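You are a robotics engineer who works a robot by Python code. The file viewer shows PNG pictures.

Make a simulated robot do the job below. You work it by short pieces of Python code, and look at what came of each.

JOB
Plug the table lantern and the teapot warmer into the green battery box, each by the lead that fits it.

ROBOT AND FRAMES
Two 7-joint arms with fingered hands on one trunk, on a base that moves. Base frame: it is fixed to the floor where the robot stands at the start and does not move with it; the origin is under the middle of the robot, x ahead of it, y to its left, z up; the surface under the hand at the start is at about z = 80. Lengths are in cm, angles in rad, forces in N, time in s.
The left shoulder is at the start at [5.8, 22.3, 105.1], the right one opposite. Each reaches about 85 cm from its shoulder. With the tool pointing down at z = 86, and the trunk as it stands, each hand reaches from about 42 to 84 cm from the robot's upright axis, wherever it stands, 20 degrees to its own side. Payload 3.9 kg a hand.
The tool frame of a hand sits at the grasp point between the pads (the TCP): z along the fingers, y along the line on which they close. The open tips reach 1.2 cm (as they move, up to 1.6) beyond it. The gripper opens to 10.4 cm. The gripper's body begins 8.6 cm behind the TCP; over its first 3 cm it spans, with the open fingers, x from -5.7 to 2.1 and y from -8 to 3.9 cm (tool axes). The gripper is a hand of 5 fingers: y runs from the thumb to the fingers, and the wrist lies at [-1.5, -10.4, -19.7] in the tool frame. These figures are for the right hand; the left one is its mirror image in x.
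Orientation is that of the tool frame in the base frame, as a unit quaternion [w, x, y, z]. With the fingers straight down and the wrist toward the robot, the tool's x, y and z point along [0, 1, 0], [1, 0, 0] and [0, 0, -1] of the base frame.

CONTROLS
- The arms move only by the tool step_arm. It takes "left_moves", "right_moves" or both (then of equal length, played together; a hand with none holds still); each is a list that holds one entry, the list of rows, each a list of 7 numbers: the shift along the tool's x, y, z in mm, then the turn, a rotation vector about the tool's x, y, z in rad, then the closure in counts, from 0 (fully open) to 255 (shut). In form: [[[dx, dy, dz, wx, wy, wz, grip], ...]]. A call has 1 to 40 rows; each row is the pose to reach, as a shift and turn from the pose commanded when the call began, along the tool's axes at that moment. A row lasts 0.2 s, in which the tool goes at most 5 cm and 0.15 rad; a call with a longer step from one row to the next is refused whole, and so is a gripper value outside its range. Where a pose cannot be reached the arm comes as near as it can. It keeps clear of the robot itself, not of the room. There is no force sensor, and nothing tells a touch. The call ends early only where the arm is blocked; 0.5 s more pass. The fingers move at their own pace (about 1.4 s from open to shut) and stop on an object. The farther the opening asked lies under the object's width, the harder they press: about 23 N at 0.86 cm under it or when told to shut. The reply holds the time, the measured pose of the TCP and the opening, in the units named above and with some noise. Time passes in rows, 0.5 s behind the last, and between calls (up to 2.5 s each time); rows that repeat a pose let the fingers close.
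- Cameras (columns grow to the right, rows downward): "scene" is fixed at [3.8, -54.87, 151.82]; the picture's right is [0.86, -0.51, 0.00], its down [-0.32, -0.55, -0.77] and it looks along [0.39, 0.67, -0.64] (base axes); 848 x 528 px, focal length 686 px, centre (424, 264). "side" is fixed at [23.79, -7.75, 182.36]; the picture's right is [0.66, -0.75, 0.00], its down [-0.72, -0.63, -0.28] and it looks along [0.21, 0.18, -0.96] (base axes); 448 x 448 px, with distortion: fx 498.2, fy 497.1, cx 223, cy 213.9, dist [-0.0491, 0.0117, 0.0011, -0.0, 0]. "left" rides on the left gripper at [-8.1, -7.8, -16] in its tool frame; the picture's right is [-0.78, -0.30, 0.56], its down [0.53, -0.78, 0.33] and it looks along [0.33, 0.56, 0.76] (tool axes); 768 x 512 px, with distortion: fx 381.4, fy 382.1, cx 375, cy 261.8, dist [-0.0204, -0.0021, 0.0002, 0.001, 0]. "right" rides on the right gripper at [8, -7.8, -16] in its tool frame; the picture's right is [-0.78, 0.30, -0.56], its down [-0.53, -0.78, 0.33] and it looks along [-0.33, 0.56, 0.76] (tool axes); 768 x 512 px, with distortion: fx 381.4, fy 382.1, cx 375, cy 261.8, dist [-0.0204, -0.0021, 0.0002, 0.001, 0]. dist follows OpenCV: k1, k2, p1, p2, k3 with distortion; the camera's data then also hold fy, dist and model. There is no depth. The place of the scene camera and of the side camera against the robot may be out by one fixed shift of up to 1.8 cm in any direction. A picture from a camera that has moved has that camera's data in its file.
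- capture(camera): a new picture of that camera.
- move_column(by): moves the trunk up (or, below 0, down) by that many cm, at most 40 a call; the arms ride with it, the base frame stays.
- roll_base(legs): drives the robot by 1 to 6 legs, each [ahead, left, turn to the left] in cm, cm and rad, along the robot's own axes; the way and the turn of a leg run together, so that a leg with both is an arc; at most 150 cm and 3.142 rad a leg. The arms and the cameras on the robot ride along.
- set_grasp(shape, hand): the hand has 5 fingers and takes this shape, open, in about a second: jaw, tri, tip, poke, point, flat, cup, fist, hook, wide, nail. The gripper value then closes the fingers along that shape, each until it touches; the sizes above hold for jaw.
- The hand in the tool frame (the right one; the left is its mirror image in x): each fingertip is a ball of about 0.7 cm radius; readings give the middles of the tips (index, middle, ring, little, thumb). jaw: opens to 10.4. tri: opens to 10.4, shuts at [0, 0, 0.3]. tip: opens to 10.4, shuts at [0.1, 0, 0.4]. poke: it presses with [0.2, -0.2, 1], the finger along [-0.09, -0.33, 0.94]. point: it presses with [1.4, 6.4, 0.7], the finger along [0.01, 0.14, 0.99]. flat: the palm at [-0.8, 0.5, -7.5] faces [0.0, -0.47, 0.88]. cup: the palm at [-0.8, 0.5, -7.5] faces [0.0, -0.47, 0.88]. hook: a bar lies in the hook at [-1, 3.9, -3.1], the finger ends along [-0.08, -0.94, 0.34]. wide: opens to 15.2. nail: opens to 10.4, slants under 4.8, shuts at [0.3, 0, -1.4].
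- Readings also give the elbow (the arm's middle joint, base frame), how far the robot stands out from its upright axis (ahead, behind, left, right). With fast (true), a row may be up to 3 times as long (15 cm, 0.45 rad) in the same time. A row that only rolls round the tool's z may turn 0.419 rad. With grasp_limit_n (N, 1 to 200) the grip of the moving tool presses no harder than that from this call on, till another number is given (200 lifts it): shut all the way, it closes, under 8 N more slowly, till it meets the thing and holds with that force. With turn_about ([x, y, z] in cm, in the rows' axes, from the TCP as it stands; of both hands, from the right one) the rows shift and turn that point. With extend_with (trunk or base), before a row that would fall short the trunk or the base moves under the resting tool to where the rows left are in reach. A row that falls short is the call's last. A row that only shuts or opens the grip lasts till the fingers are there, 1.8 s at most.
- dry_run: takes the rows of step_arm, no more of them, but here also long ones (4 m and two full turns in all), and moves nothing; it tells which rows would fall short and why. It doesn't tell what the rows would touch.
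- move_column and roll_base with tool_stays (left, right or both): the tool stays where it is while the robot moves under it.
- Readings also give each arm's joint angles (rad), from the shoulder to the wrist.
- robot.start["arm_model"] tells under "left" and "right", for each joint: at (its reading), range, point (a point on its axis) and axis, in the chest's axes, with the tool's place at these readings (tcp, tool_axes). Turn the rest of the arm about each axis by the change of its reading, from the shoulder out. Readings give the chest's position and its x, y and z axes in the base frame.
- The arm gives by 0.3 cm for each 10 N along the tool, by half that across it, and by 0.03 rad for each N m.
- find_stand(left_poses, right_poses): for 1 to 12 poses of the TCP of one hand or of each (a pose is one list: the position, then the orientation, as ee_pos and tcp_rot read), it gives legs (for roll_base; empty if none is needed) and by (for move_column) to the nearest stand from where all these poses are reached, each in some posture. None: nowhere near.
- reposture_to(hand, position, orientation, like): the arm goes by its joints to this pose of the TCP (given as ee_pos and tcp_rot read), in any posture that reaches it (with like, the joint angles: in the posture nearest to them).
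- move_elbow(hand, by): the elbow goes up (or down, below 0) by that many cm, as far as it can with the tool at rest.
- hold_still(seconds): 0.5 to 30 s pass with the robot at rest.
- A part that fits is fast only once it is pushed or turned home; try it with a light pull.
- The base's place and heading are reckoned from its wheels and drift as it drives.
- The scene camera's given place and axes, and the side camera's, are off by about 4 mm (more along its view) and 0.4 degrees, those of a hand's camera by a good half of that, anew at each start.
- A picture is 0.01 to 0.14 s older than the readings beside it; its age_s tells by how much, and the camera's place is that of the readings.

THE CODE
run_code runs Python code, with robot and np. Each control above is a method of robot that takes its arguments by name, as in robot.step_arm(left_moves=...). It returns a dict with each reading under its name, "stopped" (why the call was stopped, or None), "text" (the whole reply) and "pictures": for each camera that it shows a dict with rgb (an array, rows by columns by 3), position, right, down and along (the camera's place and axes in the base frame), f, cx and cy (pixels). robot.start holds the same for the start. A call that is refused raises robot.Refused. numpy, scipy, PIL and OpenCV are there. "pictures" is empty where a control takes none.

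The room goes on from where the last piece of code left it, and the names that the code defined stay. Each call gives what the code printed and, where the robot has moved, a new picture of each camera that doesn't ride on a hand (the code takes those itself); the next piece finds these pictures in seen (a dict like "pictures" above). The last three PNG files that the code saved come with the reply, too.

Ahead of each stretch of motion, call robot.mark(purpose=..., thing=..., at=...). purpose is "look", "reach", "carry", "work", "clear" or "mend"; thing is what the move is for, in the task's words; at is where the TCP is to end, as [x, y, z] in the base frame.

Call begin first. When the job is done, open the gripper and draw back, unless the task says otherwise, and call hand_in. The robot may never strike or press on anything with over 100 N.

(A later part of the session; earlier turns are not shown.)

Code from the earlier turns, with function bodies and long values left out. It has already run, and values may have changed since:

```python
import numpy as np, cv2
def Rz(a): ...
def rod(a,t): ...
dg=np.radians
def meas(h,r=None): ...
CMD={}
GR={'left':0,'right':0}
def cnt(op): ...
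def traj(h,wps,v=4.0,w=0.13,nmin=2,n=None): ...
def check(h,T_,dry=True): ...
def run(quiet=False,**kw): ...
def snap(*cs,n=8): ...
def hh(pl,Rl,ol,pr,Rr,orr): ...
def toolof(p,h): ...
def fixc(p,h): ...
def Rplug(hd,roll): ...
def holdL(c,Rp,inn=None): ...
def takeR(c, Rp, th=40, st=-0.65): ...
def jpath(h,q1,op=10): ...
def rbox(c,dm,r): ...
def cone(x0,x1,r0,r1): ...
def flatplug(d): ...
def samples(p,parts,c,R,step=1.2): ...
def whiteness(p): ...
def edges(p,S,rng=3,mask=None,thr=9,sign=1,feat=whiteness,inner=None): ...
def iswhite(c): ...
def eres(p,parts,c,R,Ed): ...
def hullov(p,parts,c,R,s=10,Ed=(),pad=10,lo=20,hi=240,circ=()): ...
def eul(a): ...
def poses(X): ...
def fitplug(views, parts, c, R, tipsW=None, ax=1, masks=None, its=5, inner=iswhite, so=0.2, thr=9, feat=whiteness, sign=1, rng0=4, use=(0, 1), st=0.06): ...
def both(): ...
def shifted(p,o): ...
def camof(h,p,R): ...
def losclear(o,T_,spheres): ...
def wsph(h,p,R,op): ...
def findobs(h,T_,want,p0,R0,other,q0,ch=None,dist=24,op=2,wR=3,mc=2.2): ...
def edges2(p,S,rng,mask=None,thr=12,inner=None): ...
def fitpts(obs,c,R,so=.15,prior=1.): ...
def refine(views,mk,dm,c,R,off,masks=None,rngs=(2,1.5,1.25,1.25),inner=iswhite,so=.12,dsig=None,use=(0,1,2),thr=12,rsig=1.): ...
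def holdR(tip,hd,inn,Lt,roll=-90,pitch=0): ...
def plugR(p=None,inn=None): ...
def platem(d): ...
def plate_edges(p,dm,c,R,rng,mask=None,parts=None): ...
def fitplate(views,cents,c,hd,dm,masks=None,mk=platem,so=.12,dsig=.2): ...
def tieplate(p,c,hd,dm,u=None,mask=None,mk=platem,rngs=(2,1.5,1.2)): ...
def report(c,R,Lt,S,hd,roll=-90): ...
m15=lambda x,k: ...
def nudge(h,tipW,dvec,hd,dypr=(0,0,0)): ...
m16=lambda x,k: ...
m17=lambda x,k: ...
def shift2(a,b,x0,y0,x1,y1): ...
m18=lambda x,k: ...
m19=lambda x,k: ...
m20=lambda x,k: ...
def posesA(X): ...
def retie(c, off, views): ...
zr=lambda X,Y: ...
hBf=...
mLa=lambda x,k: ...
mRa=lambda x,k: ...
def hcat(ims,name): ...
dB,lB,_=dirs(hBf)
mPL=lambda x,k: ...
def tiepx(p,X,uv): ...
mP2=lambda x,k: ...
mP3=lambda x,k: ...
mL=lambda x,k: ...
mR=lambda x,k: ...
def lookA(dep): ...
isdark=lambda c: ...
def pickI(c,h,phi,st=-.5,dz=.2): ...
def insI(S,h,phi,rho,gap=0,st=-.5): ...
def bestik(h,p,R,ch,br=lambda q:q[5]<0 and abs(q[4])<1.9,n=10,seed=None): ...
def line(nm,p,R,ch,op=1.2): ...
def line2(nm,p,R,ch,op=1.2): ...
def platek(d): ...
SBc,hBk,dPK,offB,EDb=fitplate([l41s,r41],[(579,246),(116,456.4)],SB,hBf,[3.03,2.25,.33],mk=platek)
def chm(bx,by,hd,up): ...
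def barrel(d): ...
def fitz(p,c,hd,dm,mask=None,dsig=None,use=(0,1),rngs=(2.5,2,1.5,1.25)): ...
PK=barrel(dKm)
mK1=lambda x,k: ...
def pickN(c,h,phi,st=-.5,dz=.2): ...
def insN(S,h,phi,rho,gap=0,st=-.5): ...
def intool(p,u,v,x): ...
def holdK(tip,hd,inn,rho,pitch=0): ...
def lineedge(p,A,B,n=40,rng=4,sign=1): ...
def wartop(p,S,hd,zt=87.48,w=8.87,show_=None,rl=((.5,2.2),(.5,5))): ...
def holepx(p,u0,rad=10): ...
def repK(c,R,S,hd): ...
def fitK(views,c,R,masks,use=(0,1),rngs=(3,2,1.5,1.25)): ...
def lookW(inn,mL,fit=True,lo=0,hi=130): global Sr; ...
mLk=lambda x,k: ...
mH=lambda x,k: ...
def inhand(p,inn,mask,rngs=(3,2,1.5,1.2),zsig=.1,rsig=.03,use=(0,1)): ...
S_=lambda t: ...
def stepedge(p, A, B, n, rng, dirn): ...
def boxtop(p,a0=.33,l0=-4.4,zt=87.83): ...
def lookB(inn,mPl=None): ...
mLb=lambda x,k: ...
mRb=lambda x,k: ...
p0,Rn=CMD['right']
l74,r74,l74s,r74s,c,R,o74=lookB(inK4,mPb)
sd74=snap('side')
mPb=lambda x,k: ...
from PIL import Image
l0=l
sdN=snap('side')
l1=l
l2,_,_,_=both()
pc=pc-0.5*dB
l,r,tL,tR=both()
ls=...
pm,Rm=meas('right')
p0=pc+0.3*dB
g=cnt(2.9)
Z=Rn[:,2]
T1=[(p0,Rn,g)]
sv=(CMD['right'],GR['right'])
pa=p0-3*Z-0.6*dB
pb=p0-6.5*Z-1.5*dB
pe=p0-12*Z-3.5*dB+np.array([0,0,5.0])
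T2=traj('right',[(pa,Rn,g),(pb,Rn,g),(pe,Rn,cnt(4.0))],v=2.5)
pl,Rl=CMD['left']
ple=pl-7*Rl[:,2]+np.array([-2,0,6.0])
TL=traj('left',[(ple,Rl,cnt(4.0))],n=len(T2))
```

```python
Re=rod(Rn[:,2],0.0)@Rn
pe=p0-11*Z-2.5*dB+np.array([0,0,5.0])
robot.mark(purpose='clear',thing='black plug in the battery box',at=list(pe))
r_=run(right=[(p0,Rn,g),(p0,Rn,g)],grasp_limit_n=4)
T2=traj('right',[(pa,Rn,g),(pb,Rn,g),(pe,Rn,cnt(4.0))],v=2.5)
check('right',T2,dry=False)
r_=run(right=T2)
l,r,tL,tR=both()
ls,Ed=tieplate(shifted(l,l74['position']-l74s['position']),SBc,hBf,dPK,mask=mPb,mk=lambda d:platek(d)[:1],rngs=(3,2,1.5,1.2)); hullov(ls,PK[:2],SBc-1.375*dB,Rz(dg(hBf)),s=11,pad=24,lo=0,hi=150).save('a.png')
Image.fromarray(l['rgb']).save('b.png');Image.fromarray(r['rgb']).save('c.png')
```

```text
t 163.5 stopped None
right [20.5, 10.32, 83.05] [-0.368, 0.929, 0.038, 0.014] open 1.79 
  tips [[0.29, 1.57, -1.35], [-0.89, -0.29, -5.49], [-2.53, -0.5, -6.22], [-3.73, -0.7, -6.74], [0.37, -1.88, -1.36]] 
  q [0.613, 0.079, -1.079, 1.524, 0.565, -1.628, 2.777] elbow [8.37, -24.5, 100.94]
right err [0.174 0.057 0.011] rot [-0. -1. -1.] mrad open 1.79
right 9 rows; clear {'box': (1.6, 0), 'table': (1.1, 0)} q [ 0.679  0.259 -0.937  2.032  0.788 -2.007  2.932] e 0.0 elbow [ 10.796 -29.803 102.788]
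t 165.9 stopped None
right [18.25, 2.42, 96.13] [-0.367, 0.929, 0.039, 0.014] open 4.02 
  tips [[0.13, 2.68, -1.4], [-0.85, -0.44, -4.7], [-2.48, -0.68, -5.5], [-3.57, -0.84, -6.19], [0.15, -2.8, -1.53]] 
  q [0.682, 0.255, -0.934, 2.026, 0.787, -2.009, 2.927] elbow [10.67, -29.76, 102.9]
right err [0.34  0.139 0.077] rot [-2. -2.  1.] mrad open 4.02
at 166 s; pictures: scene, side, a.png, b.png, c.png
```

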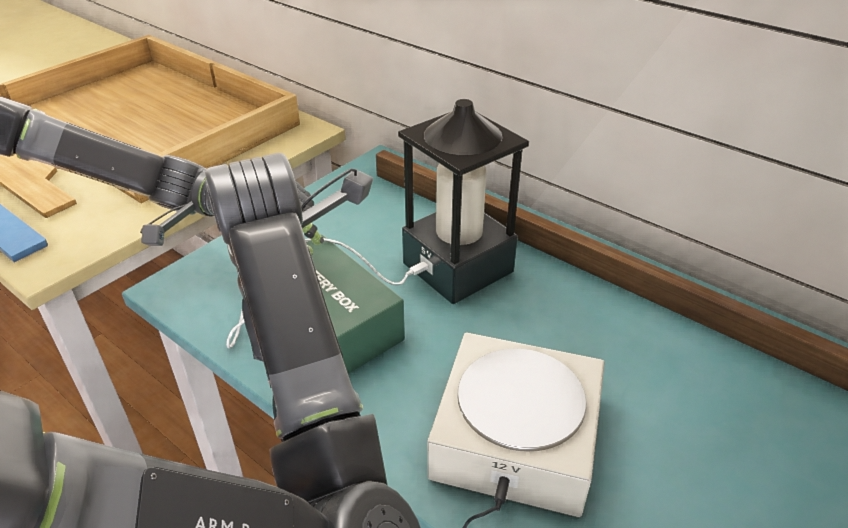

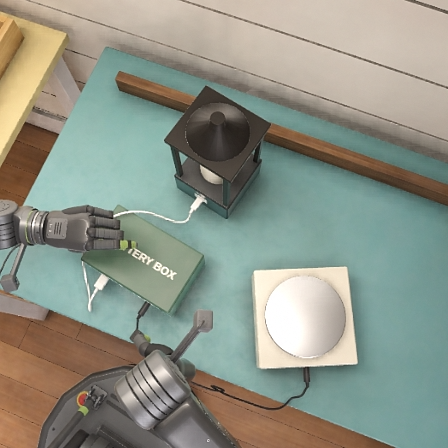

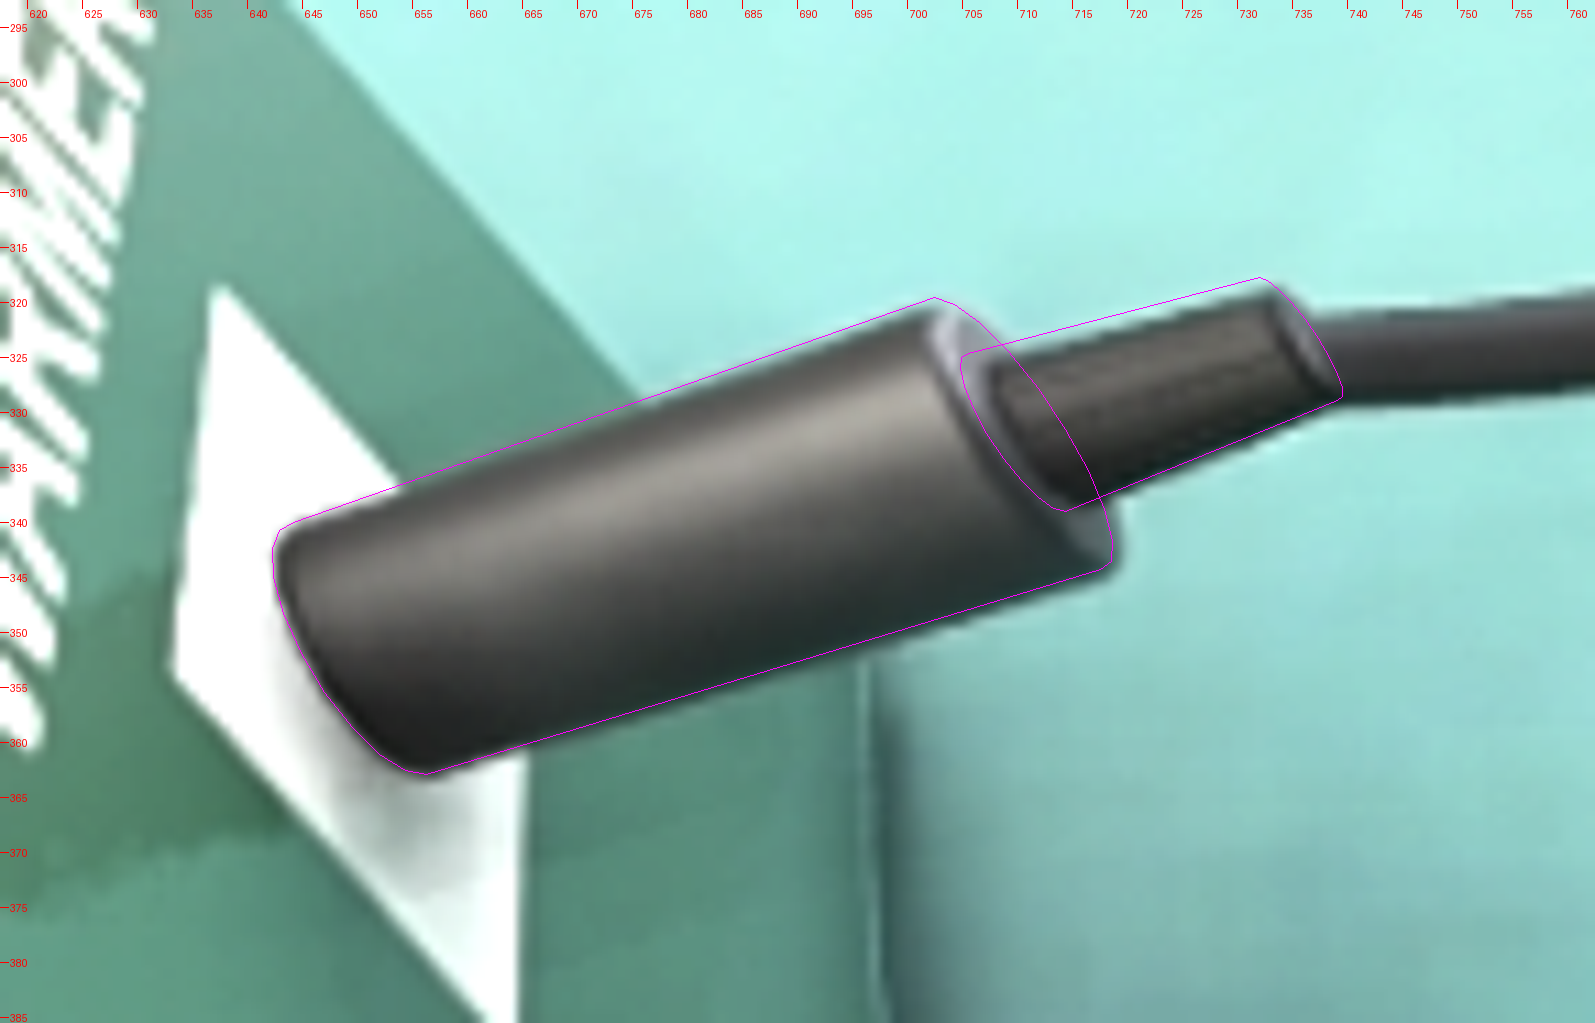

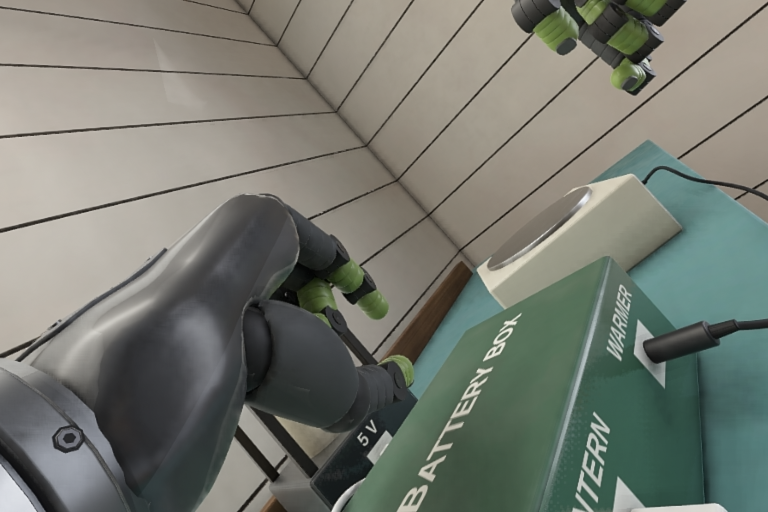

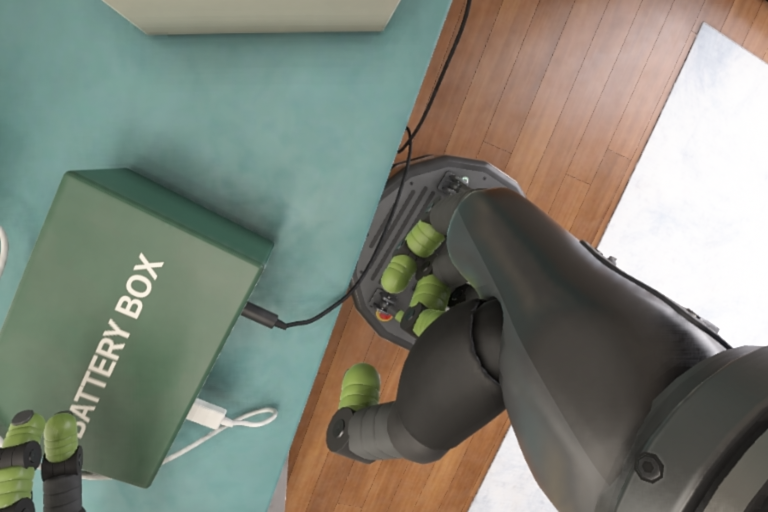

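```python
robot.mark(purpose='clear',thing='battery box',at=list(ple))
TL=traj('left',[(ple,Rl,cnt(4.0))],v=3)
check('left',TL,dry=False)
r_=run(left=TL)
l,r,tL,tR=both(); sc,sd=snap('scene','side')
def cr(p,x0,y0,x1,y1,s): 
    return Image.fromarray(p['rgb'][y0:y1,x0:x1]).resize(((x1-x0)*s,(y1-y0)*s),Image.LANCZOS)
ims=[cr(sc,390,235,460,295,7),cr(sc,465,455,535,525,6),cr(sd,75,180,235,330,4)]
W=sum(i.width for i in ims);H=max(i.height for i in ims);o=Image.new('RGB',(W,H));x=0
for i in ims:o.paste(i,(x,0));x+=i.width
o.save('a.png')
Image.fromarray(l['rgb']).resize((1536,1024),Image.LANCZOS).save('b.png');cr(r,140,250,360,480,5).save('c.png')
```

```text
left 7 rows; clear {'box': (4.0, 0)} q [ 0.817  1.292 -1.333  1.803  0.279  0.703  0.723] e 0.0 elbow [-16.535  48.919 119.882]
t 167.6 stopped None
left [21.55, 22.28, 103.47] [0.416, 0.852, 0.251, 0.196] open 3.72 
  tips [[-0.03, 2.64, 0.35], [0.93, -0.38, -4.66], [2.54, -0.65, -5.55], [3.67, -0.91, -6.16], [0.01, -2.78, 0.25]] 
  q [0.791, 1.295, -1.309, 1.81, 0.279, 0.7, 0.716] elbow [-16.75, 48.63, 119.75]
left err [-0.194  0.109 -0.109] rot [-3. -4.  2.] mrad open 3.72
at 168 s; pictures: scene, side, a.png, b.png, c.png
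```

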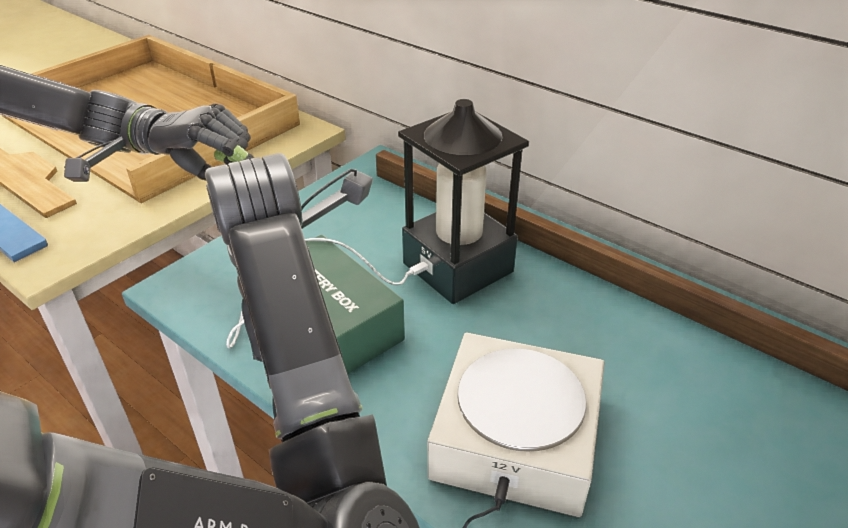

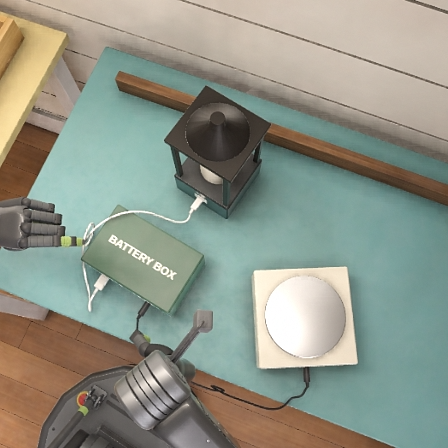

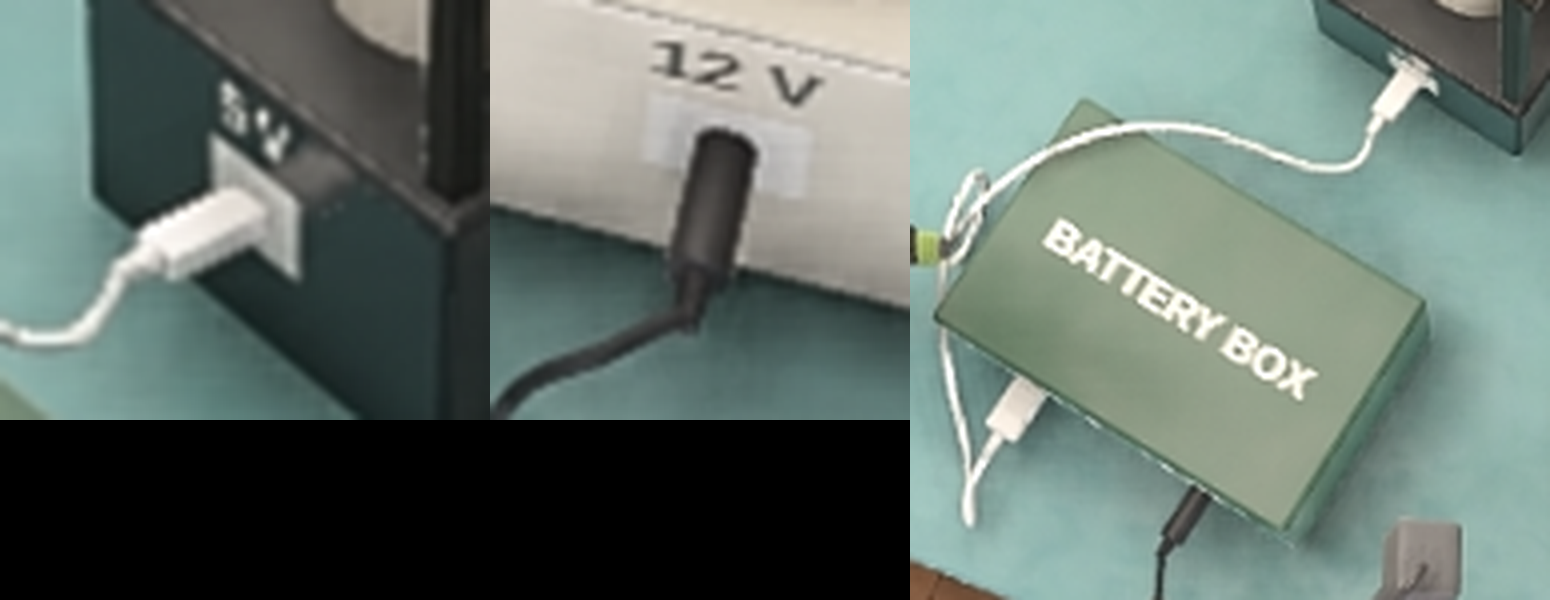

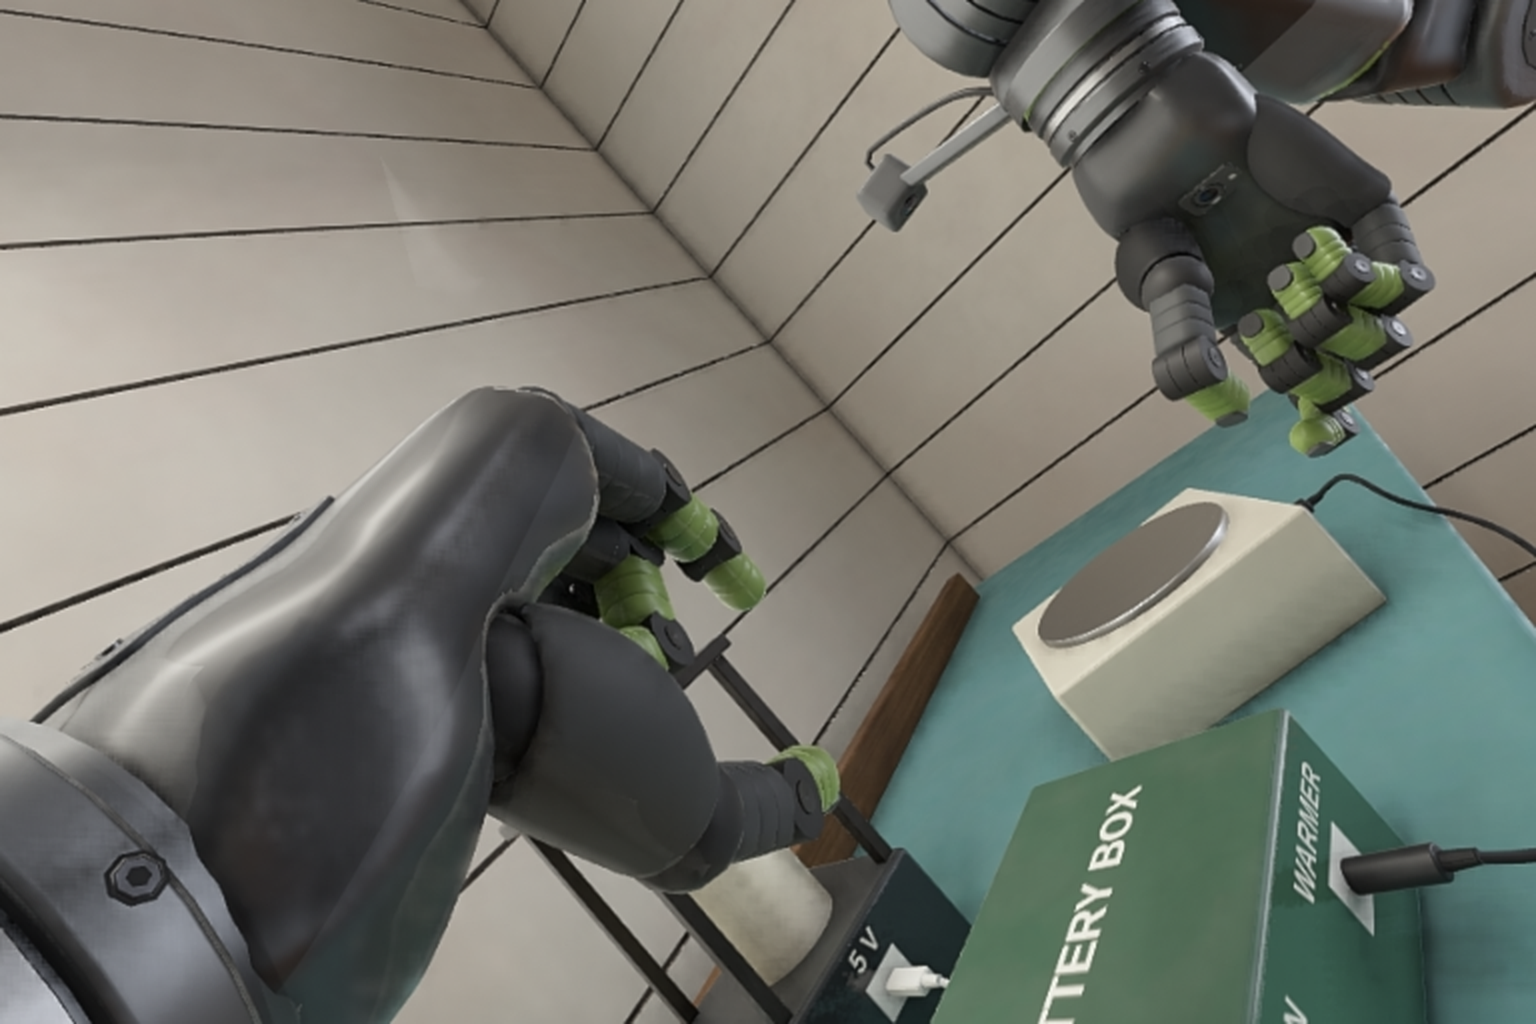

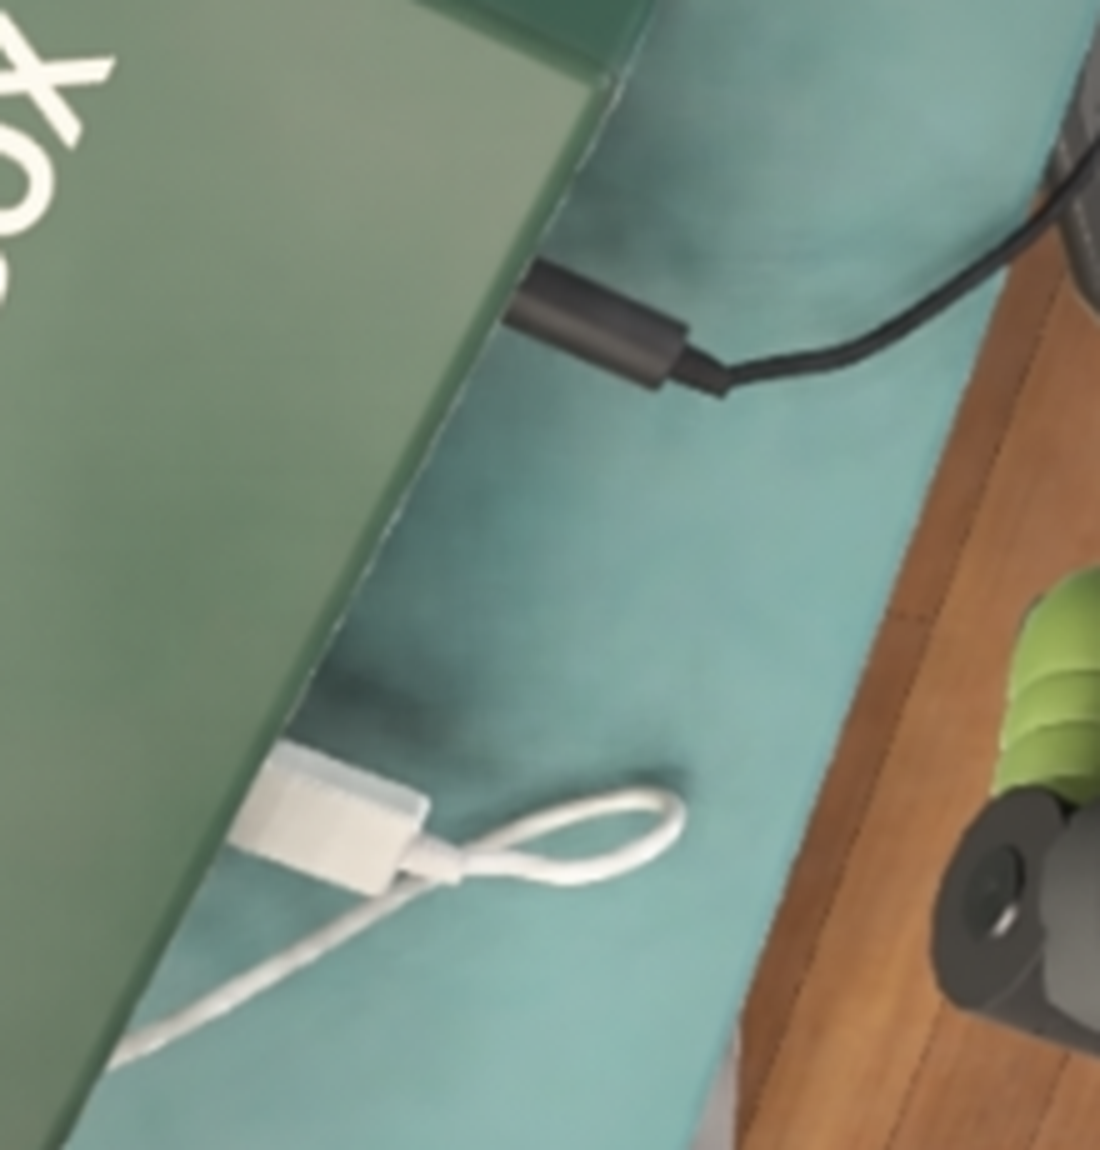

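Request:
hand_in()

```text
Handed in.
```

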